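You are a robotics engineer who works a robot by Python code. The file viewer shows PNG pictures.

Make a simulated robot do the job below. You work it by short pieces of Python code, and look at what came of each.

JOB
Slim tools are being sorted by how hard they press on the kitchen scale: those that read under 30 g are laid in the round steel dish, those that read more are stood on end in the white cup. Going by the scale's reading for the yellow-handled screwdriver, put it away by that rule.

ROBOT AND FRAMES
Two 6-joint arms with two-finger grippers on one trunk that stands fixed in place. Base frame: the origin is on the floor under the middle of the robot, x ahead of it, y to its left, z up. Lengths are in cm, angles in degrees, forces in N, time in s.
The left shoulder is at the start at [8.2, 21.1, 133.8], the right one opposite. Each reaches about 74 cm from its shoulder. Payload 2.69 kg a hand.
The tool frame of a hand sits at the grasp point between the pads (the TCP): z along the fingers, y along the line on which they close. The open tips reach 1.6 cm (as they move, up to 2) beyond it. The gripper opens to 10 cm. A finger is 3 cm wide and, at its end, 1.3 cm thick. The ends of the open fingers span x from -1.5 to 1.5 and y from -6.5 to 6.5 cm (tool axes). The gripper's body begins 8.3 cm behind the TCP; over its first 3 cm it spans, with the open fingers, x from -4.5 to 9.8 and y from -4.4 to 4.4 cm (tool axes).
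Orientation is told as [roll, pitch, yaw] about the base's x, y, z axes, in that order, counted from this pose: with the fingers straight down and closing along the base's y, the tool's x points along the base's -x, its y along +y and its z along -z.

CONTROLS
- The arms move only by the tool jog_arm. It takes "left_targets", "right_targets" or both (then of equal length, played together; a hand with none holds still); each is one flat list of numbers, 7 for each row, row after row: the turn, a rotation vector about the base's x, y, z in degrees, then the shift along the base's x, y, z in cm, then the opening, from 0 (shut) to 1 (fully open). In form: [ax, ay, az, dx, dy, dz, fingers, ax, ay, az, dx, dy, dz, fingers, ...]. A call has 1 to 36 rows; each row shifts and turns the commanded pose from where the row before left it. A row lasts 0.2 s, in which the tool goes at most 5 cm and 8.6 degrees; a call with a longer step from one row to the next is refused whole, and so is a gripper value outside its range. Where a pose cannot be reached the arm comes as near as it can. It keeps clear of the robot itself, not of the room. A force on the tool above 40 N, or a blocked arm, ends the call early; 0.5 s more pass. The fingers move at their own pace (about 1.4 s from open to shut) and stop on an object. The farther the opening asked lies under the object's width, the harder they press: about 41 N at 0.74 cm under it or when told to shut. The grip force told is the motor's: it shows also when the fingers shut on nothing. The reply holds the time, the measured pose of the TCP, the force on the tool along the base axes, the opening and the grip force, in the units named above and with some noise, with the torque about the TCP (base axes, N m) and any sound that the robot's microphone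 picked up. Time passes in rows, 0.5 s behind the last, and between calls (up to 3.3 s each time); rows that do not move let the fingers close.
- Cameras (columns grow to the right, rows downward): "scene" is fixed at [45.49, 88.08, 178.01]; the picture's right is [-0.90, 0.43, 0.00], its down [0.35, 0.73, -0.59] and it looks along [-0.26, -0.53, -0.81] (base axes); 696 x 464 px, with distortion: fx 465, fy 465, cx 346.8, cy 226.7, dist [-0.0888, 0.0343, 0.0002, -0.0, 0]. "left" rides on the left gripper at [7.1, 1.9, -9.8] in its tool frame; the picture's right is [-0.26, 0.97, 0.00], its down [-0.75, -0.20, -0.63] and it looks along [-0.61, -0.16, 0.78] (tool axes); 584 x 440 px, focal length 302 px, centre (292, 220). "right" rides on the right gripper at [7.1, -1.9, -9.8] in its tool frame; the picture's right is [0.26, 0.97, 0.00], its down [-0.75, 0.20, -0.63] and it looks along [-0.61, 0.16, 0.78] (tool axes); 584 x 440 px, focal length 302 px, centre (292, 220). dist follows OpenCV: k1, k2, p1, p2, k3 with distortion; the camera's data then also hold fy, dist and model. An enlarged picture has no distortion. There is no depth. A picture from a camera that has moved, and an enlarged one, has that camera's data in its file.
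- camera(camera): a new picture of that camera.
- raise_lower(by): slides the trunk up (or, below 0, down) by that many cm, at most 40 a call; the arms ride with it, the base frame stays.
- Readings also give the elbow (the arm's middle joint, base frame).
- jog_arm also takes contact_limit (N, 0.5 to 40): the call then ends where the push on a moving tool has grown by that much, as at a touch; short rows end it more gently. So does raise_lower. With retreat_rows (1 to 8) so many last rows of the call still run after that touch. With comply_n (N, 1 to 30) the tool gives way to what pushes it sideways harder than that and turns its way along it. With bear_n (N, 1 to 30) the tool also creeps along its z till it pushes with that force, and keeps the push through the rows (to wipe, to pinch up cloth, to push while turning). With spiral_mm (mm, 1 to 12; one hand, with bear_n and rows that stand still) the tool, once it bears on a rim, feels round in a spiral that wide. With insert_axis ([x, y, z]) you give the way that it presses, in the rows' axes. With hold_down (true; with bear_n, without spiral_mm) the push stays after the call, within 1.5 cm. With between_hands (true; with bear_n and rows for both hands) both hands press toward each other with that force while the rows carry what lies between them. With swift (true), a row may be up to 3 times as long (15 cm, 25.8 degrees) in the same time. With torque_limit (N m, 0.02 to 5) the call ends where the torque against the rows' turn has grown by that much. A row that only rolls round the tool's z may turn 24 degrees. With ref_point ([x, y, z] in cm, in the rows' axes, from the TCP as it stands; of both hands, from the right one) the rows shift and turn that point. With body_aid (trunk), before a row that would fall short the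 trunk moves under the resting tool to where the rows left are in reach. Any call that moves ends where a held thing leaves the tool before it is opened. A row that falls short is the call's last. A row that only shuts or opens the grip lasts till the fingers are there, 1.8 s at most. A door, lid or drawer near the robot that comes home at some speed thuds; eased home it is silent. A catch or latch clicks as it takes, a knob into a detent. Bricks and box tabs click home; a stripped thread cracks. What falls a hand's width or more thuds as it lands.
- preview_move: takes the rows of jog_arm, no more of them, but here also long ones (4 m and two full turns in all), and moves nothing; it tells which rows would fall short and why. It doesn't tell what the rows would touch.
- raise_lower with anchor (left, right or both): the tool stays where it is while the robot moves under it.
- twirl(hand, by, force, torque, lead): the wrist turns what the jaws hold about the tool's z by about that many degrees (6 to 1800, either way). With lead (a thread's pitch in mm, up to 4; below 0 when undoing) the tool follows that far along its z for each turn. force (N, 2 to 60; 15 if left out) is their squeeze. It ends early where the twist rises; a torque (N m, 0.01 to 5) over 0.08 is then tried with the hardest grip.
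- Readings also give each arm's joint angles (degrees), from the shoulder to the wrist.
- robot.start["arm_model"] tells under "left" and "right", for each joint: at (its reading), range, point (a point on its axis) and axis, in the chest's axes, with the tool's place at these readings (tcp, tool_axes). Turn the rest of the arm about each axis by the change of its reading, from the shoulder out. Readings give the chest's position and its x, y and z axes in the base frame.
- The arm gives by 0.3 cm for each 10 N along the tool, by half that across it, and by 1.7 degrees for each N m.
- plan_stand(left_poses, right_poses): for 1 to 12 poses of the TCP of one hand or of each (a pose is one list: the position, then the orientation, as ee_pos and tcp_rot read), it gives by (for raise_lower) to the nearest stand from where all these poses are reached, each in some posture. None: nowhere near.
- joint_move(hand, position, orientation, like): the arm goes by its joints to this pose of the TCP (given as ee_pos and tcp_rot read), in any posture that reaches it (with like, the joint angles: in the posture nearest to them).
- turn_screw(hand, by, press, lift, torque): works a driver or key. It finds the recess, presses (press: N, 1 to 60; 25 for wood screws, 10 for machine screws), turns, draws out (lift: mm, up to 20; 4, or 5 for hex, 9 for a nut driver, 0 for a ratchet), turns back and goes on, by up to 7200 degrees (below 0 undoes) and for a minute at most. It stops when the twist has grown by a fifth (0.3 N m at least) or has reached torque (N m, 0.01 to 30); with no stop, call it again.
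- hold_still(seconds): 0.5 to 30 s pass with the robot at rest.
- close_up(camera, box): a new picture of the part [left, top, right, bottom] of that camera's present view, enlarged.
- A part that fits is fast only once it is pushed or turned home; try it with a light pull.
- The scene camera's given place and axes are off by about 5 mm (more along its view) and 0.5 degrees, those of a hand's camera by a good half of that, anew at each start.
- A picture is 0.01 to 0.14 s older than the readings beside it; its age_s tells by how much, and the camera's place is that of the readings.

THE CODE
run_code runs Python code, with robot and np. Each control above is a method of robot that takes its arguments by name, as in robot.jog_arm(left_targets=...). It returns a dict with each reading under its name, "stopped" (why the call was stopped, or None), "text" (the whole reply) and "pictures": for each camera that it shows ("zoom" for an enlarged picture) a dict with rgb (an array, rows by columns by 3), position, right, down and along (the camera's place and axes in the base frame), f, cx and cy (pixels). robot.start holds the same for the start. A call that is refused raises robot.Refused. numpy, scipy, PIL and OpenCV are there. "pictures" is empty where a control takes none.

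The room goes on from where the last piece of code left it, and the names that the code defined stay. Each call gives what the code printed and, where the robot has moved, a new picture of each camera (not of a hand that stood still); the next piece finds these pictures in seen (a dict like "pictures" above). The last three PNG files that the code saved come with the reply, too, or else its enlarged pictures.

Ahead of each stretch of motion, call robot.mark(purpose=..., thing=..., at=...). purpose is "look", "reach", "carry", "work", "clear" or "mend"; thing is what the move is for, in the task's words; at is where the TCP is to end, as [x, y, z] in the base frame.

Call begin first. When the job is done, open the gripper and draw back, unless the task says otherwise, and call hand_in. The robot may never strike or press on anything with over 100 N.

Request:
begin()

```text
The code runs in /workdir/runs/start0.
clock: 0.0
left_ee_pos: [18.74, 26.22, 133.61]
left_tcp_rot: [-0.1, -0.1, 0.0]
left_force: [0.0, 0.1, -0.1]
left_wrist_torque: [0.02, -0.03, 0.01]
left_opening: 9.98
left_grip_force: 0.0
left_joint angles: [39.8, 120.6, 0.0, 132.2, -40.7, 98.4, -132.5]
left_elbow: [5.84, 45.75, 148.58]
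right_ee_pos: [48.31, 9.2, 133.68]
right_tcp_rot: [0.0, 0.0, 0.0]
right_force: [1.1, 1.3, 0.0]
right_wrist_torque: [0.0, 0.0, -0.01]
right_opening: 9.98
right_grip_force: 0.0
right_joint angles: [115.2, -3.3, 0.0, 10.1, -152.4, 115.2, -147.1]
right_elbow: [31.88, -6.88, 146.54]
trunk travel left (down, up): [-89.2, 4.8]
chest position: [0.07, 0.06, 133.4]
chest axes: [[1.0, 0.0004, -0.0001], [-0.0004, 1.0, -0.0002], [0.0001, 0.0002, 1.0]]
at 0 s; pictures: scene, right, left
```

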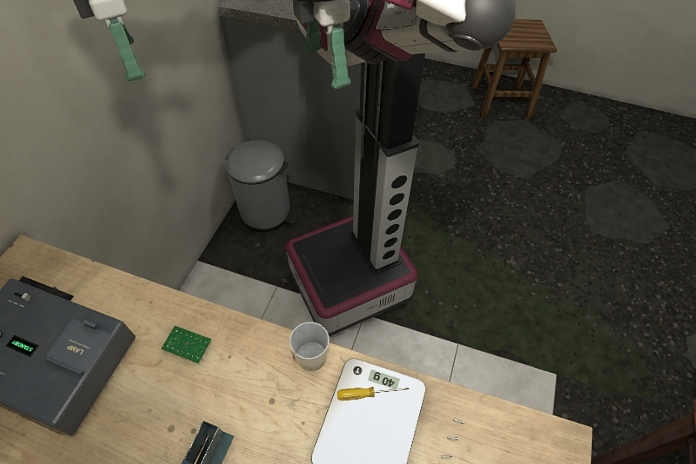

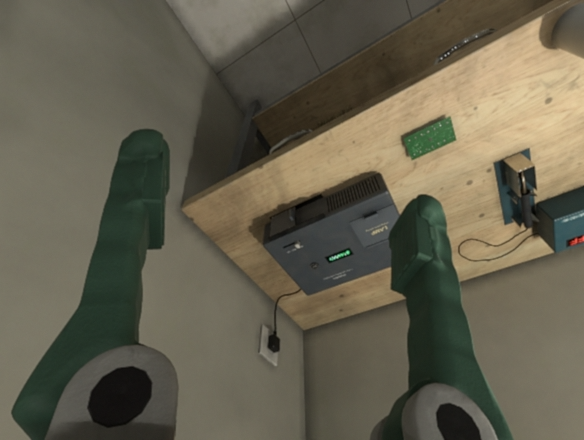

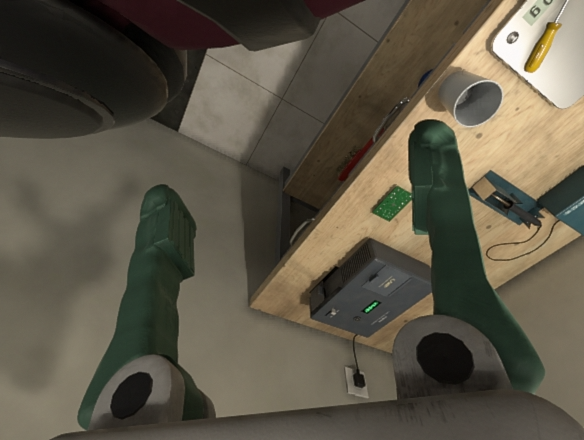

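```python
from PIL import Image
print(robot.start.keys())
print(robot.start['arm_model'])
for k,v in robot.start['pictures'].items():
    print(k,{a:b for a,b in v.items() if a!='rgb'})
z1=robot.close_up(camera='scene',box=[320,350,436,427])['pictures']['zoom']
z2=robot.close_up(camera='scene',box=[260,300,506,464])['pictures']['zoom']
z3=robot.close_up(camera='left',box=[410,0,584,131])['pictures']['zoom']
for z in (z1,z2,z3): print({a:b for a,b in z.items() if a!='rgb'}, z['rgb'].shape)
```

```text
dict_keys(['stopped', 'text', 'clock', 'left_ee_pos', 'left_tcp_rot', 'left_force', 'left_wrist_torque', 'left_opening', 'left_grip_force', 'left_joint angles', 'left_elbow', 'right_ee_pos', 'right_tcp_rot', 'right_force', 'right_wrist_torque', 'right_opening', 'right_grip_force', 'right_joint angles', 'right_elbow', 'trunk travel left (down, up)', 'chest position', 'chest axes', 'pictures', 'arm_model'])
{'left': {'at': [39.83, 120.61, 0.0, 132.23, -40.68, 98.36, -132.49], 'range': [[-66.0, 170.0], [-23.0, 147.0], [0.0, 0.0], [2.0, 144.0], [-164.0, 164.0], [-115.0, 115.0], [-172.0, 172.0]], 'point': [[6.98, 14.78, 0.01], [8.2, 21.07, 0.43], [6.92, 28.63, 4.38], [6.04, 45.76, 15.29], [12.19, 41.7, 18.45], [18.69, 26.19, 20.77], [18.69, 26.19, 15.27]], 'axis': [[0.0, -0.9553, -0.2957], [0.7679, -0.1894, 0.6119], [0.0, 0.0, 0.0], [0.6231, 0.4426, -0.6449], [-0.6685, 0.7294, -0.1454], [0.7372, 0.6757, 0.0], [0.0, -0.0001, 1.0]], 'slides': [False, False, False, False, False, False, False], 'tcp': [18.69, 26.19, 0.27], 'tool_axes': [[-1.0, -0.0004, 0.0], [-0.0004, 1.0, 0.0001], [0.0, 0.0001, -1.0]]}, 'right': {'at': [115.21, -3.28, 0.0, 10.11, -152.41, 115.16, -147.09], 'range': [[-66.0, 170.0], [-23.0, 147.0], [0.0, 0.0], [2.0, 144.0], [-164.0, 164.0], [-115.0, 115.0], [-172.0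, 172.0]], 'point': [[6.98, -14.83, 0.0], [8.7, -20.45, 2.59], [16.01, -16.55, 4.99], [31.91, -6.72, 12.97], [39.19, -3.52, 13.96], [48.26, 9.13, 20.77], [48.26, 9.13, 15.27]], 'axis': [[0.0, -0.9554, 0.2953], [0.426, -0.2672, -0.8643], [0.0, 0.0, 0.0], [0.3163, -0.8511, 0.419], [0.7596, 0.4918, 0.4255], [-0.5436, 0.8394, 0.0002], [0.0002, 0.0003, -1.0]], 'slides': [False, False, False, False, False, False, False], 'tcp': [48.26, 9.14, 0.27], 'tool_axes': [[-1.0, -0.0003, -0.0002], [-0.0003, 1.0, 0.0003], [0.0002, 0.0003, -1.0]]}}
scene {'position': array([ 45.49,  88.08, 178.01]), 'right': array([-0.9012,  0.4334,  0.    ]), 'down': array([ 0.3489,  0.7256, -0.5931]), 'along': array([-0.2571, -0.5345, -0.8051]), 'f': 465.0, 'cx': 346.8, 'cy': 226.7, 'fy': 465.0, 'dist': array([-0.0888,  0.0343,  0.0002, -0.    ,  0.    ]), 'model': 'radial', 'age_s': 0.111}
right {'position': array([ 41.2 ,   7.31, 143.47]), 'right': array([-2.596e-01,  9.657e-01, -7.000e-04]), 'down': array([0.7511, 0.2023, 0.6284]), 'along': array([ 0.607 ,  0.1627, -0.7779]), 'f': 302.4, 'cx': 292.0, 'cy': 220.0, 'age_s': 0.113}
left {'position': array([ 11.62,  28.04, 143.46]), 'right': array([ 0.2566,  0.9665, -0.0012]), 'down': array([ 0.7511, -0.1987,  0.6295]), 'along': array([ 0.6082, -0.1624, -0.777 ]), 'f': 302.4, 'cx': 292.0, 'cy': 220.0, 'age_s': 0.112}
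{'position': array([ 45.49,  88.08, 178.01]), 'right': array([-0.9012,  0.4334,  0.    ]), 'down': array([ 0.3489,  0.7256, -0.5931]), 'along': array([-0.2571, -0.5345, -0.8051]), 'f': 2672.6, 'cx': 164.7, 'cy': -713.1, 'age_s': 0.111} (460, 696, 3)
{'position': array([ 45.49,  88.08, 178.01]), 'right': array([-0.9012,  0.4334,  0.    ]), 'down': array([ 0.3489,  0.7256, -0.5931]), 'along': array([-0.2571, -0.5345, -0.8051]), 'f': 1249.5, 'cx': 246.9, 'cy': -197.6, 'age_s': 0.111} (460, 696, 3)
{'position': array([ 11.62,  28.04, 143.46]), 'right': array([ 0.2566,  0.9665, -0.0012]), 'down': array([ 0.7511, -0.1987,  0.6295]), 'along': array([ 0.6082, -0.1624, -0.777 ]), 'f': 1014.8, 'cx': -396.0, 'cy': 738.4, 'age_s': 0.112} (440, 584, 3)
at 0 s; pictures: 002_zoom.png, 003_zoom.png, 004_zoom.png
```

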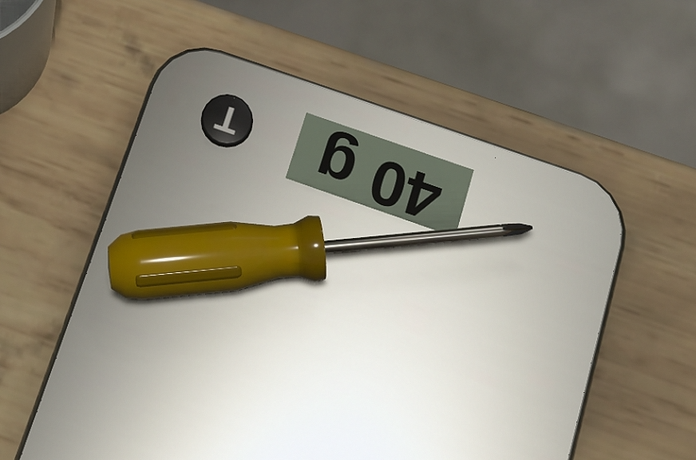

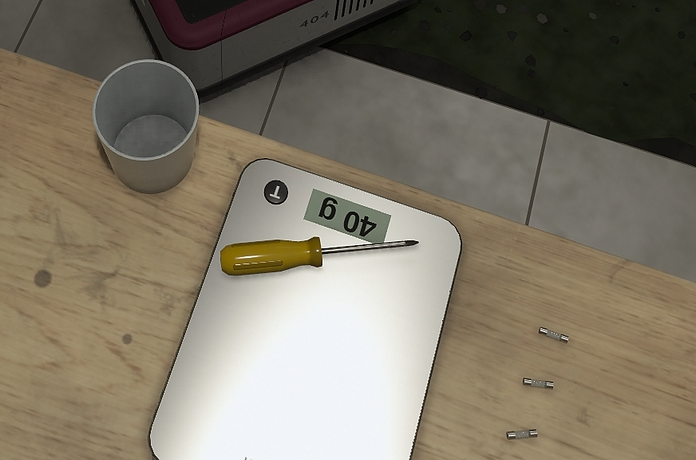

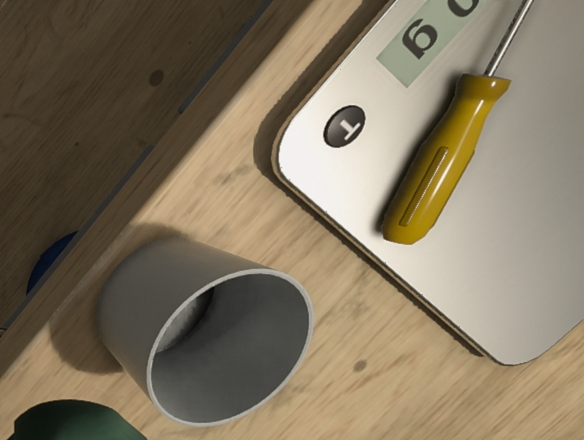

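```python
import cv2
def ray(p,u,v):
    if 'dist' in p:
        K=np.array([[p['f'],0,p['cx']],[0,p.get('fy',p['f']),p['cy']],[0,0,1]])
        x,y=cv2.undistortPoints(np.array([[[u,v]]],float),K,np.array(p['dist']))[0,0]
    else:
        x=(u-p['cx'])/p['f'];y=(v-p['cy'])/p['f']
    d=x*np.array(p['right'])+y*np.array(p['down'])+np.array(p['along'])
    return np.array(p['position'],float),d/np.linalg.norm(d)
def tri(*rs):
    A=np.zeros((3,3));b=np.zeros(3)
    for o,d in rs:
        M=np.eye(3)-np.outer(d,d);A+=M;b+=M@o
    X=np.linalg.solve(A,b)
    return X.round(2),[round(float(np.linalg.norm(np.cross(X-o,d))),2) for o,d in rs]
def onz(p,u,v,z):
    o,d=ray(p,u,v);return o+d*(z-o[2])/d[2]
def proj(p,X):
    D=np.array(X,float)-p['position'];c=np.array([D@p['right'],D@p['down'],D@p['along']])
    x,y=c[0]/c[2],c[1]/c[2]
    if 'dist' in p:
        k=p['dist'];r2=x*x+y*y;s=1+k[0]*r2+k[1]*r2*r2;x*=s;y*=s
    return np.array([p['cx']+p['f']*x,p['cy']+p['f']*y])
print('T',tri(ray(z1,227,120),ray(z3,345,126)))
print('neck end',tri(ray(z1,326,246),ray(z3,490,74)))
print('butt',tri(ray(z1,110,266),ray(z3,399,238)))
print('disp corner',tri(ray(z1,287,178),ray(z3,408,87)),tri(ray(z1,306,113),ray(z3,376,58)))
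print('cup rim centre',tri(ray(z2,146,110),ray(z3,230,347)))
for nm,z in (('z1',z1),('z2',z2),('z3',z3)):
    Image.fromarray(z['rgb']).save(nm+'.jpg')
z4=robot.close_up(camera='scene',box=[260,310,360,377])['pictures']['zoom']
z5=robot.close_up(camera='scene',box=[300,388,416,464])['pictures']['zoom']
z6=robot.close_up(camera='right',box=[464,0,584,90])['pictures']['zoom']
```

```text
T (array([29.18, 60.66, 85.98]), [0.64, 0.64])
neck end (array([28.29, 66.2 , 87.06]), [0.61, 0.61])
butt (array([35.02, 63.7 , 86.93]), [0.69, 0.69])
disp corner (array([28.21, 63.32, 85.91]), [0.63, 0.63]) (array([26.56, 61.59, 85.91]), [0.64, 0.64])
cup rim centre (array([36.08, 53.28, 92.39]), [0.66, 0.66])
at 0 s; pictures: 005_zoom.png, 006_zoom.png, 007_zoom.png
```

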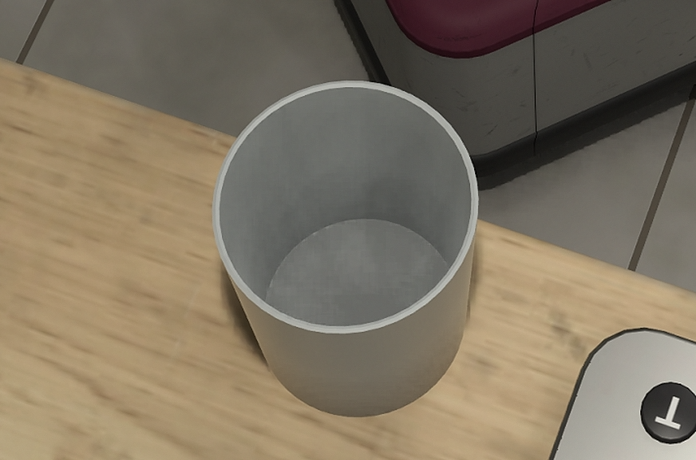

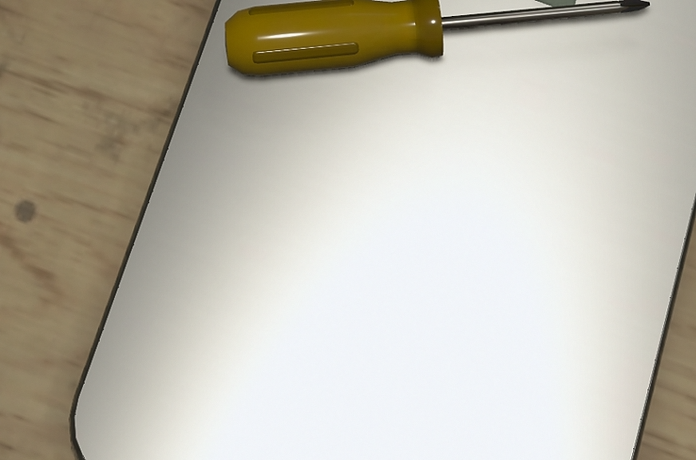

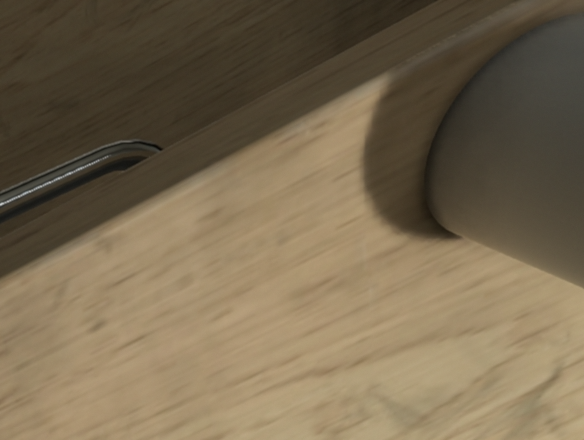

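```python
from scipy.spatial.transform import Rotation as Ro, Slerp
from scipy.optimize import least_squares
print('tip',onz(z1,533,228,86.3),'butt',onz(z1,110,266,87.1),'neck',onz(z1,326,246,87.1))
print('dia',np.linalg.norm(onz(z1,180,226,87.1)-onz(z1,183,297,87.1)))
rim=[(213,210),(479,205),(345,80),(340,334),(250,118),(440,117),(250,293),(440,292)]
P=np.array([onz(z4,u,v,92.4) for u,v in rim]);c=P.mean(0);print(c,np.linalg.norm(P-c,axis=1))
for zz in (82,83,83.5,84,85):
    print(zz,[onz(z4,u,v,zz).round(1) for u,v in [(360,416),(365,219),(0,58),(696,288)]])
AM=robot.start['arm_model']['left']
at=np.array(AM['at']);pts=np.array(AM['point']);axs=np.array(AM['axis']);rng=np.array(AM['range'])
def fk(q):
    R=np.eye(3);t=np.zeros(3);J=[]
    for i in range(7):
        J.append(R@pts[i]+t)
        if np.linalg.norm(axs[i])<.5: continue
        Ri=Ro.from_rotvec(axs[i]/np.linalg.norm(axs[i])*np.radians(q[i]-at[i])).as_matrix()
        t=t+R@(pts[i]-Ri@pts[i]);R=R@Ri
    return R@np.array(AM['tcp'])+t,R@np.array(AM['tool_axes']).T,np.array(J)
idx=[0,1,3,4,5,6]
def ik(p,R,h,q0):
    def f(x):
        q=np.zeros(7);q[idx]=x;pp,RR,_=fk(q)
        return np.r_[pp+[0,0,h]-p,20*Ro.from_matrix(RR@R.T).as_rotvec()]
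    x0=np.clip(np.array(q0)[idx],rng[idx,0]+.01,rng[idx,1]-.01)
    s=least_squares(f,x0,bounds=(rng[idx,0],rng[idx,1]))
    q=np.zeros(7);q[idx]=s.x
    return q,np.linalg.norm(s.fun)
R0=np.diag([-1.,1,-1])
def RPY(r): return Ro.from_euler('xyz',r,degrees=True).as_matrix()@R0
def toRPY(R): return Ro.from_matrix(R@R0.T).as_euler('xyz',degrees=True)
g=np.array([32.4,64.7,87.1])
np.set_printoptions(precision=2,suppress=True,linewidth=160)
for h in (118,113,108,103):
  for yaw,sg in ((-20,1),(160,-1)):
    for tilt in (0,15,25,35):
        R=RPY([0,sg*tilt,yaw])
        best=[]
        for q0 in ([39.8,120.6,0,132,-40,98,-132],[100,60,0,40,-40,90,0],[100,60,0,40,-100,90,100],[100,60,0,40,-100,90,-100],[80,40,0,40,0,-90,0]):
            q,e=ik(g,R,h,q0)
            if e<.1 and not any(np.abs(q-b).max()<2 for b in best): best.append(q)
        print(h,yaw,tilt,R[:,2],[b.round(0) for b in best])
```

```text
tip [22.11514931 68.24735748 86.3       ] butt [35.63442104 63.40039068 87.1       ] neck [28.85353924 65.93607038 87.1       ]
dia 2.3169499536543956
[36.6370933  52.80623979 92.4       ] [3.79296604 3.87906114 3.88365574 3.83279401 3.95292907 3.80284889
 3.67609206 3.85087819]
82 [array([37.8, 55.1, 82. ]), array([35.2, 49.3, 82. ]), array([43.9, 38.8, 82. ]), array([26.6, 55.9, 82. ])]
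83 [array([37.9, 55.4, 83. ]), array([35.3, 49.7, 83. ]), array([43.9, 39.3, 83. ]), array([26.8, 56.3, 83. ])]
83.5 [array([37.9, 55.6, 83.5]), array([35.3, 49.9, 83.5]), array([43.9, 39.6, 83.5]), array([26.9, 56.5, 83.5])]
84 [array([38. , 55.8, 84. ]), array([35.4, 50.1, 84. ]), array([44. , 39.8, 84. ]), array([27. , 56.6, 84. ])]
85 [array([38.1, 56.1, 85. ]), array([35.5, 50.5, 85. ]), array([44. , 40.3, 85. ]), array([27.2, 57. , 85. ])]
118 -20 0 [ 0.  0. -1.] [array([  20.,   72.,    0.,   27., -115.,   84.,  107.]), array([ 13.,  68.,   0.,  59.,  65., -91., -44.])]
118 -20 15 [-0.24  0.09 -0.97] [array([  36.,   68.,    0.,   17., -142.,   89.,  107.]), array([  29.,   59.,    0.,   44.,   39., -100.,  -51.])]
118 -20 25 [-0.4   0.14 -0.91] []
118 -20 35 [-0.54  0.2  -0.82] []
118 160 0 [ 0.  0. -1.] [array([  20.,   72.,    0.,   27., -115.,   84.,  -73.]), array([ 13.,  68.,   0.,  59.,  65., -91., 136.])]
118 160 15 [-0.24  0.09 -0.97] [array([  36.,   68.,    0.,   17., -142.,   89.,  -73.]), array([  29.,   59.,    0.,   44.,   39., -100.,  129.])]
118 160 25 [-0.4   0.14 -0.91] []
118 160 35 [-0.54  0.2  -0.82] []
113 -20 0 [ 0.  0. -1.] [array([  19.,   77.,    0.,   33., -111.,   90.,  110.]), array([ 12.,  75.,   0.,  65.,  72., -95., -40.])]
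113 -20 15 [-0.24  0.09 -0.97] [array([  33.,   72.,    0.,   27., -138.,   98.,  110.]), array([  28.,   64.,    0.,   53.,   45., -108.,  -47.])]
113 -20 25 [-0.4   0.14 -0.91] [array([  45.,   68.,    0.,   17., -158.,   99.,  107.]), array([  40.,   57.,    0.,   36.,   24., -108.,  -56.])]
113 -20 35 [-0.54  0.2  -0.82] []
113 160 0 [ 0.  0. -1.] [array([  19.,   77.,    0.,   33., -111.,   90.,  -70.]), array([ 12.,  75.,   0.,  65.,  72., -95., 140.])]
113 160 15 [-0.24  0.09 -0.97] [array([  33.,   72.,    0.,   27., -138.,   98.,  -70.]), array([  28.,   64.,    0.,   53.,   45., -108.,  133.])]
113 160 25 [-0.4   0.14 -0.91] [array([  45.,   68.,    0.,   17., -158.,   99.,  -73.]), array([  40.,   57.,    0.,   36.,   24., -108.,  124.])]
113 160 35 [-0.54  0.2  -0.82] []
108 -20 0 [ 0.  0. -1.] [array([  21.,   82.,    0.,   35., -110.,   96.,  111.]), array([ 13.,  82.,   0.,  68.,  78., -98., -38.])]
108 -20 15 [-0.24  0.09 -0.97] [array([  36.,   77.,    0.,   31., -138.,  105.,  110.]), array([  30.,   69.,    0.,   57.,   48., -115.,  -46.])]
108 -20 25 [-0.4   0.14 -0.91] [array([  45.,   72.,    0.,   26., -157.,  108.,  107.])]
108 -20 35 [-0.54  0.2  -0.82] []
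108 160 0 [ 0.  0. -1.] [array([  21.,   82.,    0.,   35., -110.,   96.,  -69.]), array([ 13.,  82.,   0.,  68.,  78., -98., 142.])]
108 160 15 [-0.24  0.09 -0.97] [array([  36.,   77.,    0.,   31., -138.,  105.,  -70.]), array([  30.,   69.,    0.,   57.,   48., -115.,  134.])]
108 160 25 [-0.4   0.14 -0.91] [array([  45.,   72.,    0.,   26., -157.,  108.,  -73.])]
108 160 35 [-0.54  0.2  -0.82] []
103 -20 0 [ 0.  0. -1.] [array([  27.,   86.,    0.,   34., -112.,  102.,  111.]), array([  17.,   86.,    0.,   67.,   80., -104.,  -38.])]
103 -20 15 [-0.24  0.09 -0.97] [array([  42.,   80.,    0.,   32., -142.,  111.,  108.])]
103 -20 25 [-0.4   0.14 -0.91] [array([  50.,   75.,    0.,   28., -160.,  114.,  105.])]
103 -20 35 [-0.54  0.2  -0.82] [array([  60.,   57.,    0.,   17.,    0., -111.,  -66.])]
103 160 0 [ 0.  0. -1.] [array([  27.,   86.,    0.,   34., -112.,  102.,  -69.]), array([  17.,   86.,    0.,   67.,   80., -104.,  142.])]
103 160 15 [-0.24  0.09 -0.97] [array([  42.,   80.,    0.,   32., -142.,  111.,  -72.])]
103 160 25 [-0.4   0.14 -0.91] [array([  50.,   75.,    0.,   28., -160.,  114.,  -75.])]
103 160 35 [-0.54  0.2  -0.82] [array([  60.,   57.,    0.,   17.,    1., -111.,  114.])]
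at 0 s; pictures: none, as the robot has not moved
```

```python
def path_q(p0,Ra,p1,Rb,h,q0,n=20):
    sl=Slerp([0,1],Ro.from_matrix([Ra,Rb]));q=np.array(q0);Q=[];E=0
    for s in np.linspace(0,1,n+1):
        q,e=ik(p0+(p1-p0)*s,sl(s).as_matrix(),h,q);Q.append(q);E=max(E,e)
    return np.array(Q),E
cup=np.array([36.3,53.1,92.4])
for h in (116,112,108):
  for tilt in (0,12):
    Rg=RPY([0,-tilt,160]);qg,e=ik(g,Rg,h,[19,77,0,33,-111,90,-70])
    ql,e2=ik(g+[0,0,8],Rg,h,qg)
    print('h',h,'tilt',tilt,qg.round(0),round(e,2),ql.round(0),round(e2,2))
    for yaw in (160,180,200,220):
        Rp=RPY([0,90-tilt,yaw])
        Q,E=path_q(g+[0,0,8],Rg,cup+[0,0,14],Rp,h,ql)
        Q2,E2=path_q(cup+[0,0,14],Rp,cup+[0,0,3],Rp,h,Q[-1],6)
        print('   ',yaw,Rp[:,2],Rp[:,0],Q[-1].round(0),Q2[-1].round(0),round(E,2),round(E2,2),np.abs(np.diff(Q,axis=0)).sum(0).round(0),'elbow',(fk(Q2[-1])[2][3]+[0,0,h]).round(0))
```

```text
h 116 tilt 0 [  19.   74.    0.   30. -113.   87.  -71.] 0.0 [  21.   82.    0.   35. -110.   96.  -69.] 0.0
    160 [ 0.94 -0.34 -0.  ] [ 0. -0.  1.] [ -66.  107.    0.   94.   70.   75. -160.] [ -29.   63.    0.   77.   12.   52. -133.] 2.75 1.57 [ 87.  30.   0.  59. 180.  56.  97.] elbow [ -1.  46. 104.]
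    180 [ 1. -0. -0.] [ 0. -0.  1.] [ -66.  109.    0.  104.   90.   73. -172.] [ -38.   67.    0.  101.   56.   34. -172.] 5.95 4.71 [ 87.  35.   0.  69. 200.  76. 118.] elbow [ -4.  47. 107.]
    200 [ 0.94  0.34 -0.  ] [0. 0. 1.] [ -66.  118.    0.  110.  115.   77. -172.] [ -66.  110.    0.  111.  107.   60. -172.] 8.96 9.14 [ 87.  51.   0.  75. 225. 111. 127.] elbow [  8.  49. 124.]
    220 [ 0.77  0.64 -0.  ] [0. 0. 1.] [-45.  88.   0. 126. -37. -74. -53.] [-27.  46.   0. 107. -61. -46. -71.] 7.8 0.0 [ 76.  41.   0.  91. 126. 170. 103.] elbow [-3. 41. 98.]
h 116 tilt 12 [  31.   71.    0.   25. -134.   92.  -71.] 0.0 [  33.   78.    0.   32. -132.  104.  -69.] 0.0
    160 [ 0.92 -0.33 -0.21] [ 0.2  -0.07  0.98] [ -60.  104.    0.   86.   55.   66. -145.] [ -37.   73.    0.   85.   16.   42. -132.] 3.91 3.64 [ 93.  33.   0.  54. 187.  51.  93.] elbow [ -2.  48. 110.]
    180 [ 0.98 -0.   -0.21] [ 0.21 -0.    0.98] [ -66.  110.    0.  104.   90.   67. -172.] [ -46.   81.    0.  105.   68.   31. -172.] 7.61 6.78 [ 99.  43.   0.  72. 223.  79. 135.] elbow [ -2.  49. 114.]
    200 [ 0.92  0.33 -0.21] [0.2  0.07 0.98] [-55.  99.   0. 115. -51. -62. -29.] [-45.  77.   0. 104. -67. -33. -31.] 9.11 5.31 [ 88.  39.   0.  83. 147. 166.  80.] elbow [ -2.  48. 112.]
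    220 [ 0.75  0.63 -0.21] [0.16 0.13 0.98] [ -34.  136.    0.  135. -164.   80.  144.] [ -22.  100.    0.  127. -164.   70.  105.] 7.2 5.44 [ 83.  58.   0. 103. 172. 100. 213.] elbow [  8.  50. 120.]
h 112 tilt 0 [  19.   79.    0.   33. -111.   91.  -69.] 0.0 [  25.   86.    0.   35. -111.  101.  -69.] 0.0
    160 [ 0.94 -0.34 -0.  ] [ 0. -0.  1.] [ -62.  106.    0.   88.   65.   77. -151.] [ -39.   75.    0.   88.   31.   49. -142.] 4.22 3.6 [ 87.  28.   0.  54. 176.  44.  90.] elbow [ -2.  48. 106.]
    180 [ 1. -0. -0.] [ 0. -0.  1.] [ -66.  111.    0.  103.   92.   79. -172.] [ -45.   79.    0.  104.   66.   42. -172.] 7.85 6.63 [ 91.  35.   0.  70. 203.  67. 119.] elbow [ -2.  49. 109.]
    200 [ 0.94  0.34 -0.  ] [0. 0. 1.] [ -66.  147.    0.  129.  164.  108. -172.] [ -66.  147.    0.  129.  164.   92. -172.] 10.72 8.4 [ 91.  73.   0.  95. 275. 121. 126.] elbow [ 23.  41. 124.]
    220 [ 0.77  0.64 -0.  ] [0. 0. 1.] [ -40.  147.    0.  136. -164.   92.  158.] [ -49.  147.    0.  131. -164.   80.  162.] 9.83 7.34 [ 91.  63.   0. 102. 176. 106. 227.] elbow [ 21.  39. 129.]
h 112 tilt 12 [  31.   75.    0.   30. -133.   99.  -69.] 0.0 [  37.   81.    0.   33. -135.  109.  -71.] 0.0
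    160 [ 0.92 -0.33 -0.21] [ 0.2  -0.07  0.98] [ -54.  103.    0.   76.   46.   70. -132.] [ -62.  101.    0.   98.   62.   55. -160.] 5.33 5.3 [ 91.  31.   0.  47. 181.  43.  81.] elbow [  4.  49. 118.]
    180 [ 0.98 -0.   -0.21] [ 0.21 -0.    0.98] [ -65.  111.    0.  101.   89.   71. -170.] [ -66.  108.    0.  106.   89.   57. -172.] 9.44 9.1 [102.  41.   0.  74. 224.  68. 133.] elbow [  7.  49. 119.]
    200 [ 0.92  0.33 -0.21] [0.2  0.07 0.98] [ -66.  122.    0.  109.  119.   77. -172.] [ -66.  116.    0.  111.  114.   60. -172.] 12.95 11.77 [106.  57.   0.  78. 254. 122. 153.] elbow [ 11.  48. 121.]
    220 [ 0.75  0.63 -0.21] [0.16 0.13 0.98] [ -29.  134.    0.  136. -164.   84.  140.] [ -24.  111.    0.  131. -164.   74.  117.] 8.51 4.13 [ 86.  53.   0. 104. 168.  81. 211.] elbow [ 10.  48. 121.]
h 108 tilt 0 [  21.   82.    0.   35. -110.   96.  -69.] 0.0 [  32.   88.    0.   33. -116.  107.  -71.] 0.0
    160 [ 0.94 -0.34 -0.  ] [ 0. -0.  1.] [ -56.  105.    0.   79.   59.   79. -140.] [ -61.  101.    0.   98.   66.   65. -162.] 5.5 5.33 [ 89.  26.   0.  50. 175.  37.  80.] elbow [  4.  49. 114.]
    180 [ 1. -0. -0.] [ 0. -0.  1.] [ -64.  112.    0.  101.   92.   81. -172.] [ -66.  107.    0.  106.   89.   69. -172.] 9.54 8.78 [ 97.  34.   0.  74. 209.  59. 120.] elbow [  6.  49. 115.]
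    200 [ 0.94  0.34 -0.  ] [0. 0. 1.] [ -66.  147.    0.  128.  163.  113. -172.] [ -66.  147.    0.  129.  164.   98. -172.] 12.68 10.08 [ 99.  72.   0. 100. 279. 115. 124.] elbow [ 23.  41. 120.]
    220 [ 0.77  0.64 -0.  ] [0. 0. 1.] [ -29.  140.    0.  138. -164.   93.  146.] [ -46.  147.    0.  134. -164.   85.  161.] 10.86 5.33 [ 90.  53.   0. 105. 168.  83. 217.] elbow [ 21.  39. 125.]
h 108 tilt 12 [  33.   78.    0.   32. -132.  104.  -69.] 0.0 [  45.   83.    0.   31. -140.  113.  -74.] 0.0
    160 [ 0.92 -0.33 -0.21] [ 0.2  -0.07  0.98] [ -44.  102.    0.   65.   34.   74. -116.] [ -63.  105.    0.   92.   61.   63. -153.] 6.49 6.49 [ 89.  29.   0.  40. 174.  39.  67.] elbow [  5.  49. 115.]
    180 [ 0.98 -0.   -0.21] [ 0.21 -0.    0.98] [ -55.  106.    0.   82.   65.   66. -142.] [ -66.  109.    0.  105.   90.   63. -172.] 11.12 11.12 [100.  36.   0.  60. 205.  55. 106.] elbow [  7.  49. 116.]
    200 [ 0.92  0.33 -0.21] [0.2  0.07 0.98] [ -21.  134.    0.  138. -164.   80.  133.] [ -25.  121.    0.  131. -164.   66.  120.] 12.22 9.63 [ 93.  55.   0. 109. 199.  70. 206.] elbow [ 12.  46. 121.]
    220 [ 0.75  0.63 -0.21] [0.16 0.13 0.98] [ -17.  133.    0.  135. -155.   84.  130.] [ -31.  127.    0.  133. -164.   76.  135.] 9.17 5.17 [ 88.  50.   0. 104. 157.  63. 203.] elbow [ 13.  45. 123.]
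at 0 s; pictures: none, as the robot has not moved
```

```python
def margin(Q):
    Q=np.atleast_2d(Q)[:,idx];return min((Q-rng[idx,0]).min(),(rng[idx,1]-Q).min())
res=[]
for h in (124,121,118):
  for tilt in (0,10):
   for flip in (0,1):
    F=np.diag([-1.,-1,1]) if flip else np.eye(3)
    Rg=RPY([0,-tilt,160])@F;qg,e=ik(g,Rg,h,[19,77,0,33,-111,90,110 if flip else -70])
    ql,e2=ik(g+[0,0,8],Rg,h,qg)
    print('h',h,'tilt',tilt,'flip',flip,qg.round(0),round(e,2),ql.round(0),round(e2,2))
    if e>.1: continue
    for yaw in (130,145,160,180,200,220,240,260,280):
        Rp=RPY([0,90-tilt,yaw])@F
        Q,E=path_q(g+[0,0,8],Rg,cup+[0,0,14],Rp,h,ql,12)
        Q2,E2=path_q(cup+[0,0,14],Rp,cup+[0,0,3],Rp,h,Q[-1],3)
        if max(E,E2)<1.5: print('   ',yaw,Rp[:,2],Q[-1].round(0),Q2[-1].round(0),round(E,2),round(E2,2),np.abs(np.diff(Q,axis=0)).sum(0).round(0),'m',round(margin(np.r_[Q,Q2])),'elbow',(fk(Q2[-1])[2][3]+[0,0,h]).round(0))
```

```text
h 124 tilt 0 flip 0 [  32.   65.    0.    2. -123.   72.  -86.] 0.05 [  19.   74.    0.   30. -113.   87.  -71.] 0.0
    145 [ 0.82 -0.57 -0.  ] [ -17.   66.    0.   56.   -4.   76. -117.] [  10.   50.    0.    6.  -27.  102. -129.] 0.0 0.68 [ 44.  21.   0.  27. 109.  27.  46.] m 4 elbow [ 14.  43. 106.]
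    160 [ 0.94 -0.34 -0.  ] [ -36.   71.    0.   86.   25.   49. -139.] [ -15.   49.    0.   52.   -6.   65. -129.] 0.0 0.0 [ 67.  24.   0.  56. 138.  49.  73.] m 24 elbow [  3.  43. 105.]
h 124 tilt 0 flip 1 [  32.   65.    0.    2. -123.   72.   94.] 0.05 [  19.   74.    0.   30. -113.   87.  109.] 0.0
    145 [ 0.82 -0.57 -0.  ] [-17.  66.   0.  56.  -4.  76.  63.] [ 10.  50.   0.   6. -27. 102.  51.] 0.0 0.68 [ 44.  21.   0.  27. 109.  27.  46.] m 4 elbow [ 14.  43. 106.]
    160 [ 0.94 -0.34 -0.  ] [-36.  71.   0.  86.  25.  49.  41.] [-15.  49.   0.  52.  -6.  65.  51.] 0.0 0.0 [ 66.  24.   0.  56. 138.  49.  73.] m 24 elbow [  3.  43. 105.]
    180 [ 1. -0. -0.] [-52.  89.   0. 115.  93.  49. -15.] [-28.  47.   0.  87.  28.  31.  20.] 1.47 0.0 [ 99.  52.   0.  85. 213.  96. 140.] m 0 elbow [ -3.  42. 106.]
h 124 tilt 10 flip 0 [  37.   64.    0.    2. -138.   73.  -79.] 0.56 [  29.   71.    0.   26. -131.   92.  -71.] 0.0
h 124 tilt 10 flip 1 [  37.   64.    0.    2. -138.   73.  101.] 0.56 [  29.   71.    0.   26. -131.   92.  109.] 0.0
h 121 tilt 0 flip 0 [  23.   69.    0.   19. -118.   80.  -77.] 0.0 [  19.   77.    0.   33. -111.   90.  -70.] 0.0
    145 [ 0.82 -0.57 -0.  ] [ -22.   71.    0.   63.    3.   72. -118.] [   1.   53.    0.   24.  -21.   94. -122.] 0.0 0.0 [ 52.  22.   0.  31. 115.  31.  48.] m 21 elbow [ 10.  44. 104.]
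    160 [ 0.94 -0.34 -0.  ] [ -46.   84.    0.   93.   45.   52. -150.] [ -20.   54.    0.   63.   -1.   59. -129.] 0.58 0.0 [105.  49.   0.  61. 190.  67.  96.] m 0 elbow [  1.  44. 105.]
h 121 tilt 0 flip 1 [  23.   69.    0.   19. -118.   80.  103.] 0.0 [  19.   77.    0.   33. -111.   90.  110.] 0.0
    145 [ 0.82 -0.57 -0.  ] [-22.  71.   0.  63.   3.  72.  62.] [  1.  53.   0.  24. -21.  94.  58.] 0.0 0.0 [ 52.  22.   0.  31. 115.  31.  48.] m 21 elbow [ 10.  44. 104.]
    160 [ 0.94 -0.34 -0.  ] [-46.  84.   0.  93.  45.  52.  30.] [-20.  54.   0.  63.  -1.  59.  51.] 0.58 0.0 [105.  49.   0.  61. 190.  67.  96.] m 0 elbow [  1.  44. 105.]
h 121 tilt 10 flip 0 [  35.   66.    0.    9. -137.   81.  -77.] 0.0 [  28.   74.    0.   30. -129.   96.  -69.] 0.0
    130 [ 0.63 -0.75 -0.17] [   2.   70.    0.   33.  -27.  101. -108.] [  16.   59.    0.    2.  -46.  110. -128.] 0.0 1.47 [ 38.  20.   0.  14. 103.  22.  39.] m 0 elbow [ 16.  45. 108.]
    145 [ 0.81 -0.56 -0.17] [ -29.   79.    0.   68.    4.   67. -117.] [  -8.   59.    0.   41.  -22.   81. -118.] 0.0 0.0 [ 65.  24.   0.  39. 134.  37.  51.] m 19 elbow [  6.  46. 106.]
h 121 tilt 10 flip 1 [  35.   66.    0.    9. -137.   81.  103.] 0.0 [  28.   74.    0.   30. -129.   96.  111.] 0.0
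    130 [ 0.63 -0.75 -0.17] [  2.  70.   0.  33. -27. 101.  72.] [ 16.  59.   0.   2. -46. 110.  52.] 0.0 1.47 [ 38.  20.   0.  14. 103.  22.  39.] m 0 elbow [ 16.  45. 108.]
    145 [ 0.81 -0.56 -0.17] [-29.  79.   0.  68.   4.  67.  63.] [ -8.  59.   0.  41. -22.  81.  62.] 0.0 0.0 [ 65.  24.   0.  39. 134.  37.  51.] m 19 elbow [  6.  46. 106.]
h 118 tilt 0 flip 0 [  20.   72.    0.   27. -115.   84.  -73.] 0.0 [  20.   81.    0.   35. -110.   94.  -69.] 0.0
    145 [ 0.82 -0.57 -0.  ] [ -29.   78.    0.   70.   13.   70. -121.] [  -7.   58.    0.   40.  -14.   85. -119.] 0.0 0.0 [ 68.  27.   0.  35. 123.  37.  52.] m 21 elbow [  7.  46. 102.]
h 118 tilt 0 flip 1 [  20.   72.    0.   27. -115.   84.  107.] 0.0 [  20.   81.    0.   35. -110.   94.  111.] 0.0
    145 [ 0.82 -0.57 -0.  ] [-29.  78.   0.  70.  13.  70.  59.] [ -7.  58.   0.  40. -14.  85.  61.] 0.0 0.0 [ 68.  27.   0.  35. 123.  37.  52.] m 21 elbow [  7.  46. 102.]
h 118 tilt 10 flip 0 [  30.   69.    0.   22. -132.   88.  -72.] 0.0 [  29.   77.    0.   32. -129.  100.  -69.] 0.0
    130 [ 0.63 -0.75 -0.17] [  -1.   74.    0.   39.  -21.   98. -105.] [  18.   61.    0.    2.  -46.  113. -125.] 0.0 0.64 [ 39.  21.   0.   9. 107.  20.  36.] m 0 elbow [ 17.  46. 106.]
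    145 [ 0.81 -0.56 -0.17] [ -40.   89.    0.   75.   20.   66. -125.] [ -14.   63.    0.   50.  -16.   76. -115.] 0.3 0.0 [ 96.  37.   0.  43. 159.  44.  62.] m 13 elbow [  5.  47. 105.]
h 118 tilt 10 flip 1 [  30.   69.    0.   22. -132.   88.  108.] 0.0 [  30.   77.    0.   32. -129.  100.  111.] 0.0
    130 [ 0.63 -0.75 -0.17] [ -1.  74.   0.  39. -21.  98.  75.] [ 18.  61.   0.   2. -46. 113.  55.] 0.0 0.64 [ 39.  21.   0.   9. 107.  20.  36.] m 0 elbow [ 17.  46. 106.]
    145 [ 0.81 -0.56 -0.17] [-40.  89.   0.  75.  20.  66.  55.] [-13.  63.   0.  50. -16.  76.  65.] 0.29 0.0 [ 96.  37.   0.  43. 159.  44.  62.] m 13 elbow [  5.  47. 105.]
at 0 s; pictures: none, as the robot has not moved
```

```python
h=120.4;tilt=6
Rg=RPY([0,-tilt,159.5]);pre=g-Rg[:,2]*9
Q,E=path_q(np.array([18.74,26.22,120.6]),RPY([0,0,0]),pre,Rg,h,at,20)
print(Q.round(0),E)
print([ (fk(q)[2][3]+[0,0,h]).round(0) for q in Q[::4]])
qg,e=ik(g,Rg,h,Q[-1]);print(qg,e)
for yaw in (146,150,153):
    Rp=RPY([0,90-tilt,yaw])
    Q1,E=path_q(g+[0,0,8],Rg,cup+[0,0,14],Rp,h,qg,12)
    Q2,E2=path_q(cup+[0,0,14],Rp,cup+[0,0,2.5],Rp,h,Q1[-1],4)
    print(yaw,Q1[::3].round(0),Q2.round(0),E,E2)
print(robot.plan_stand(left_poses=[list(g)+list(toRPY(Rg)),list(cup+[0,0,14])+list(toRPY(RPY([0,84,148]))),list(cup+[0,0,2.5])+list(toRPY(RPY([0,84,148])))])['text'])
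```

```text
[[  40.  120.    0.  132.  -41.   98. -132.]
 [  47.  102.    0.  132.  -47.  111. -112.]
 [  45.   99.    0.  131.  -51.  115. -105.]
 [  39.  100.    0.  129.  -56.  115. -102.]
 [  34.  100.    0.  126.  -61.  115. -100.]
 [  28.  102.    0.  123.  -66.  114.  -99.]
 [  21.  104.    0.  119.  -70.  111.  -98.]
 [  15.  105.    0.  114.  -73.  108.  -97.]
 [   9.  107.    0.  109.  -75.  104.  -96.]
 [   4.  107.    0.  103.  -76.  101.  -95.]
 [  -1.  108.    0.   98.  -76.   97.  -93.]
 [  -6.  108.    0.   93.  -76.   94.  -91.]
 [ -10.  108.    0.   88.  -76.   90.  -89.]
 [ -15.  108.    0.   83.  -74.   86.  -86.]
 [ -18.  108.    0.   80.  -73.   81.  -83.]
 [ -22.  108.    0.   76.  -71.   77.  -79.]
 [  -6.   95.    0.   71.  -88.   90.  -73.]
 [   3.   89.    0.   63.  -97.   95.  -71.]
 [  11.   84.    0.   55. -106.   98.  -69.]
 [  18.   80.    0.   45. -114.   98.  -68.]
 [  27.   76.    0.   31. -124.   96.  -69.]] 4.653611036868732
[array([  6.,  46., 136.]), array([ 12.,  49., 128.]), array([ 10.,  49., 129.]), array([  9.,  49., 129.]), array([  9.,  50., 123.]), array([ 17.,  48., 117.])]
[  27.86   67.97    0.     17.95 -127.54   82.68  -75.62] 2.578972999389437e-14
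146 [[  25.   76.    0.   32. -122.   95.  -69.]
 [   1.   84.    0.   44.  -78.   83.  -70.]
 [ -24.   89.    0.   55.  -35.   67.  -86.]
 [ -35.   87.    0.   65.   -3.   62. -108.]
 [ -30.   78.    0.   70.    8.   67. -120.]] [[ -30.   78.    0.   70.    8.   67. -120.]
 [ -23.   71.    0.   64.   -1.   69. -117.]
 [ -18.   66.    0.   57.   -8.   73. -116.]
 [ -13.   61.    0.   49.  -14.   77. -117.]
 [  -7.   57.    0.   39.  -19.   83. -119.]] 1.4133088985901691e-10 2.6298899379730673e-11
150 [[  25.   76.    0.   32. -122.   95.  -69.]
 [  -1.   85.    0.   46.  -77.   81.  -69.]
 [ -30.   92.    0.   59.  -28.   61.  -87.]
 [ -47.   94.    0.   74.   15.   55. -119.]
 [ -37.   82.    0.   78.   20.   60. -128.]] [[ -37.   82.    0.   78.   20.   60. -128.]
 [ -29.   73.    0.   72.    7.   61. -122.]
 [ -23.   67.    0.   65.   -2.   64. -119.]
 [ -18.   62.    0.   57.   -9.   68. -119.]
 [ -13.   57.    0.   49.  -14.   73. -120.]] 2.102268112521293e-10 2.353933577287075e-11
153 [[  25.   76.    0.   32. -122.   95.  -69.]
 [  -2.   85.    0.   47.  -76.   80.  -68.]
 [ -36.   94.    0.   63.  -22.   56.  -89.]
 [ -57.  100.    0.   79.   31.   54. -129.]
 [ -44.   86.    0.   85.   31.   56. -137.]] [[ -44.   86.    0.   85.   31.   56. -137.]
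 [ -34.   75.    0.   78.   14.   56. -127.]
 [ -27.   68.    0.   71.    3.   59. -123.]
 [ -22.   62.    0.   63.   -5.   62. -121.]
 [ -17.   57.    0.   55.  -11.   67. -121.]] 0.33701895014950023 9.03890815690662e-11
by: None
at 0 s; pictures: scene
```

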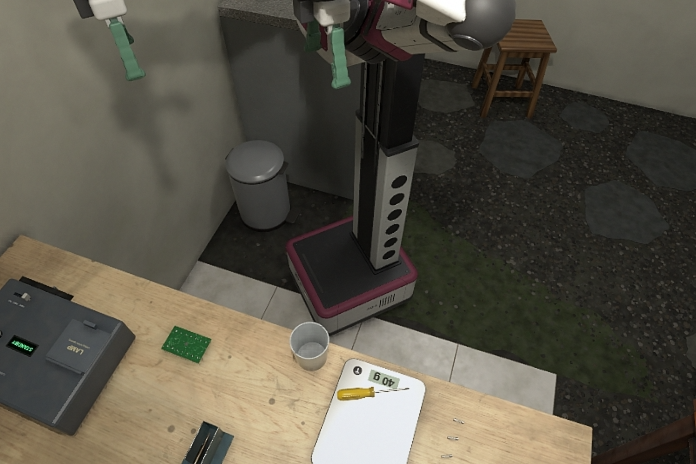

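```python
def pose(p,R): return [float(x) for x in list(p)+list(toRPY(R))]
for nm,p,R in (('g',g,Rg),('pre',pre,Rg),('g0',g,RPY([0,0,159.5]))):
    print(nm,np.round(pose(p,R),1),robot.plan_stand(left_poses=[pose(p,R)])['text'])
for yaw in (140,148,160,180):
  for dz in (14,2.5):
    R=RPY([0,84,yaw]);p=cup+[0,0,dz]
    print(yaw,dz,np.round(pose(p,R),1),robot.plan_stand(left_poses=[pose(p,R)])['text'])
```

```text
g [ 32.4  64.7  87.1   0.   -6.  159.5] by: -20.0
pre [ 33.3  64.4  96.1   0.   -6.  159.5] by: -20.0
g0 [ 32.4  64.7  87.1   0.    0.  159.5] by: -20.0
140 14 [ 36.3  53.1 106.4  -0.   84.  140. ] by: -20.0
140 2.5 [ 36.3  53.1  94.9  -0.   84.  140. ] by: -30.0
148 14 [ 36.3  53.1 106.4   0.   84.  148. ] by: -10.0
148 2.5 [ 36.3  53.1  94.9   0.   84.  148. ] by: -20.0
160 14 [ 36.3  53.1 106.4  -0.   84.  160. ] by: -10.0
160 2.5 [ 36.3  53.1  94.9  -0.   84.  160. ] by: -20.0
180 14 [ 36.3  53.1 106.4   0.   84.  180. ] by: 0.0
180 2.5 [ 36.3  53.1  94.9   0.   84.  180. ] by: -10.0
at 0 s; pictures: scene
```

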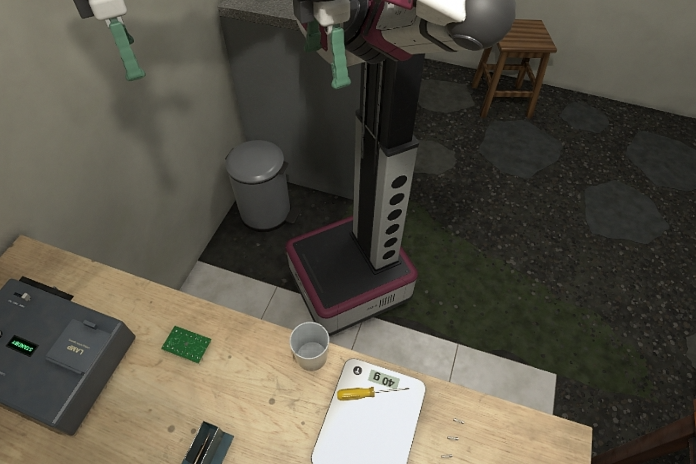

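```python
def ease(n,ramp=0.25):
    t=(np.arange(n)+.5)/n
    v=np.minimum(1,np.minimum(t,1-t)/ramp);v=np.sin(v*np.pi/2)
    return np.r_[0,np.cumsum(v)/v.sum()]
def bez(P,s):
    P=[np.array(p,float) for p in P]
    while len(P)>1: P=[a+(b-a)*s for a,b in zip(P[:-1],P[1:])]
    return P[0]
def traj(P,Ra,Rb,n,o0,o1,ramp=.25):
    sl=Slerp([0,1],Ro.from_matrix([Ra,Rb]))
    return [(bez(P,s),sl(min(s,1)).as_matrix(),o0+(o1-o0)*min(s,1)) for s in ease(n,ramp)]
def rows(T):
    out=[]
    for (p0,Ra,_),(p1,Rb,o) in zip(T[:-1],T[1:]):
        out+=list(np.degrees(Ro.from_matrix(Rb@Ra.T).as_rotvec()))+list(p1-p0)+[o]
    return [float(x) for x in out]
def chk(T,h,q0):
    q=np.array(q0);Q=[];E=[]
    for p,R,o in T:
        q,e=ik(p,R,h,q);Q.append(q);E.append(e)
    r=np.array(rows(T)).reshape(-1,7)
    print('max step',np.linalg.norm(r[:,:3],axis=1).max().round(1),np.linalg.norm(r[:,3:6],axis=1).max().round(1),'err',round(max(E),2),'margin',round(margin(np.array(Q))))
    return np.array(Q)
h=119.4
p0=np.array([18.74,26.22,119.6])
pre=g-Rg[:,2]*10
T1=traj([p0,[29,28,112],[37,48,106],pre],RPY([0,0,0]),Rg,24,1,.55)
Q=chk(T1,h,at);print(Q.round(0))
T2=traj([pre,g],Rg,Rg,3,.55,.55)
Rp=RPY([0,84,146])
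T3=traj([g,g+[0,0,16],cup+[0,0,13.5]],Rg,Rp,8,.55,.55)
T4=traj([cup+[0,0,13.5],cup+[0,0,2]],Rp,Rp,3,.55,.55)
Tall=T1[::2]+T2[1:]+T3[1:]+T4[1:]
print(chk(Tall,h,at)[12:].round(0))
print(robot.preview_move(left_targets=rows(Tall))['text'])
```

```text
max step 8.1 2.8 err 3.85 margin 0
[[  40.  120.    0.  132.  -41.   98. -132.]
 [  39.  121.    0.  132.  -41.   98. -132.]
 [  37.  121.    0.  132.  -43.   96. -130.]
 [  34.  122.    0.  131.  -45.   94. -127.]
 [  30.  122.    0.  131.  -47.   92. -123.]
 [  25.  122.    0.  129.  -50.   90. -118.]
 [  21.  121.    0.  127.  -54.   89. -112.]
 [  17.  120.    0.  124.  -57.   88. -107.]
 [  13.  119.    0.  121.  -60.   88. -102.]
 [  10.  118.    0.  118.  -63.   88.  -97.]
 [   6.  117.    0.  114.  -65.   87.  -93.]
 [   2.  116.    0.  110.  -67.   86.  -90.]
 [  -3.  117.    0.  105.  -67.   83.  -87.]
 [  -9.  119.    0.  100.  -66.   79.  -85.]
 [ -16.  121.    0.   95.  -63.   75.  -84.]
 [ -24.  123.    0.   89.  -59.   71.  -83.]
 [ -32.  126.    0.   83.  -53.   67.  -83.]
 [ -41.  128.    0.   76.  -46.   64.  -83.]
 [ -50.  131.    0.   69.  -37.   61.  -84.]
 [ -60.  133.    0.   62.  -27.   61.  -85.]
 [ -66.  133.    0.   58.  -21.   59.  -83.]
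 [ -66.  131.    0.   59.  -23.   56.  -77.]
 [ -66.  129.    0.   59.  -23.   54.  -73.]
 [ -66.  128.    0.   59.  -24.   53.  -71.]
 [ -66.  127.    0.   59.  -24.   52.  -70.]]
max step 16.2 5.7 err 8.81 margin 0
[[ -66.  127.    0.   59.  -24.   52.  -70.]
 [ -66.  125.    0.   65.  -27.   45.  -68.]
 [ -66.  123.    0.   70.  -30.   38.  -66.]
 [ -66.  121.    0.   74.  -34.   33.  -64.]
 [ -66.  120.    0.   72.  -27.   34.  -71.]
 [ -66.  116.    0.   69.  -10.   39.  -88.]
 [ -66.  113.    0.   66.    6.   47. -103.]
 [ -66.  110.    0.   66.   19.   55. -115.]
 [ -66.  108.    0.   69.   30.   62. -125.]
 [ -66.  107.    0.   75.   41.   66. -135.]
 [ -66.  106.    0.   84.   51.   70. -146.]
 [ -66.  107.    0.   88.   54.   72. -151.]
 [ -66.  105.    0.   93.   55.   65. -155.]
 [ -15.   63.    0.   53.  -12.   75. -117.]
 [  -8.   57.    0.   41.  -18.   81. -119.]]
left hand would fall short: row 10, 11, 12, 13, 14, 15, 16, 17, 18, 19, 20, 21, 22, 23, 24, 25, 26 (row 10: joint 1 at its end (1 is at the shoulder); short by 0.7 cm and 2.0 degrees; another posture of the arm reaches the last pose; with body_aid the robot looks for a place from which the rows are in reach)
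at 0 s; pictures: scene
```

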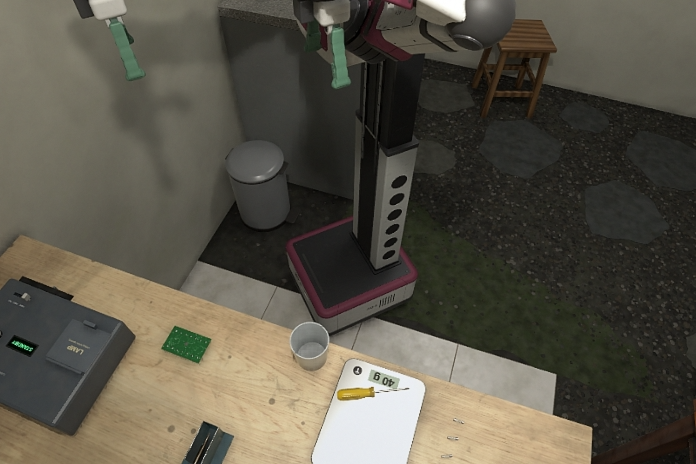

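```python
qpre,e=ik(pre,Rg,h,[27,76,0,31,-124,96,-69]);print(qpre,e)
for s in np.linspace(0,1,11):
    p,R,J=fk(at+(qpre-at)*s);print((p+[0,0,h]).round(1),R[:,2],(J[3]+[0,0,h]).round(0))
for hh in (119.4,120.4,121.4):
    print(hh);print(chk(T2+T3[1:]+T4[1:],hh,qpre).round(0))
```

```text
[  28.75   77.84    0.     32.47 -123.86   98.97  -68.89] 7.475351260009912e-14
[ 18.7  26.2 119.7] [ 0.  0. -1.] [  6.  46. 135.]
[ 24.3  28.  121.3] [ 0.14 -0.06 -0.99] [  7.  47. 133.]
[ 29.5  30.8 122.6] [ 0.26 -0.09 -0.96] [  9.  47. 132.]
[ 34.1  34.7 123.3] [ 0.35 -0.09 -0.93] [ 10.  48. 130.]
[ 37.8  39.4 123. ] [ 0.41 -0.06 -0.91] [ 11.  48. 128.]
[ 40.5  44.7 121.4] [ 0.43 -0.02 -0.9 ] [ 13.  49. 126.]
[ 41.9  50.1 118.5] [ 0.4   0.03 -0.92] [ 14.  49. 125.]
[ 42.   55.2 114.3] [ 0.33  0.07 -0.94] [ 15.  49. 123.]
[ 40.6  59.5 109. ] [ 0.22  0.09 -0.97] [ 16.  49. 121.]
[ 37.7  62.6 103.1] [ 0.08  0.08 -0.99] [ 16.  49. 119.]
[33.4 64.3 97. ] [-0.1   0.04 -0.99] [ 17.  48. 117.]
119.4
max step 13.7 4.2 err 0.0 margin 16
[[  29.   78.    0.   32. -124.   99.  -69.]
 [  26.   75.    0.   31. -124.   95.  -69.]
 [  26.   72.    0.   27. -125.   90.  -71.]
 [  27.   69.    0.   21. -126.   85.  -74.]
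 [  22.   72.    0.   26. -116.   86.  -75.]
 [  11.   78.    0.   31.  -93.   85.  -78.]
 [   0.   82.    0.   34.  -69.   82.  -83.]
 [ -11.   84.    0.   40.  -45.   79.  -89.]
 [ -23.   85.    0.   48.  -22.   73.  -97.]
 [ -31.   85.    0.   59.   -3.   69. -108.]
 [ -32.   82.    0.   68.    8.   67. -117.]
 [ -31.   79.    0.   71.   10.   66. -120.]
 [ -22.   71.    0.   63.   -2.   69. -117.]
 [ -15.   63.    0.   53.  -12.   75. -117.]
 [  -8.   57.    0.   41.  -18.   81. -119.]]
120.4
max step 13.7 4.2 err 0.0 margin 16
[[  28.   77.    0.   32. -124.   98.  -69.]
 [  26.   74.    0.   30. -124.   93.  -70.]
 [  26.   71.    0.   25. -125.   88.  -72.]
 [  28.   68.    0.   18. -128.   83.  -76.]
 [  22.   71.    0.   24. -117.   84.  -76.]
 [  12.   77.    0.   30.  -94.   84.  -79.]
 [   1.   81.    0.   34.  -70.   82.  -84.]
 [ -10.   83.    0.   39.  -47.   78.  -89.]
 [ -21.   84.    0.   47.  -25.   74.  -97.]
 [ -28.   83.    0.   57.   -7.   70. -107.]
 [ -29.   79.    0.   66.    4.   68. -116.]
 [ -28.   77.    0.   69.    6.   67. -119.]
 [ -21.   69.    0.   61.   -5.   71. -116.]
 [ -13.   61.    0.   50.  -14.   77. -117.]
 [  -6.   56.    0.   37.  -20.   84. -120.]]
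121.4
max step 13.7 4.2 err 0.0 margin 12
[[  28.   76.    0.   31. -124.   96.  -69.]
 [  26.   73.    0.   29. -124.   92.  -70.]
 [  27.   70.    0.   23. -126.   87.  -73.]
 [  30.   67.    0.   14. -129.   80.  -78.]
 [  23.   70.    0.   21. -118.   83.  -77.]
 [  12.   76.    0.   28.  -95.   83.  -80.]
 [   1.   80.    0.   33.  -71.   81.  -84.]
 [  -9.   81.    0.   38.  -48.   78.  -90.]
 [ -19.   82.    0.   46.  -27.   74.  -97.]
 [ -25.   80.    0.   55.  -10.   71. -106.]
 [ -27.   77.    0.   64.    0.   68. -115.]
 [ -26.   74.    0.   67.    3.   68. -118.]
 [ -19.   67.    0.   58.   -7.   72. -116.]
 [ -11.   60.    0.   47.  -15.   78. -118.]
 [  -3.   55.    0.   32.  -22.   86. -121.]]
at 0 s; pictures: none, as the robot has not moved
```

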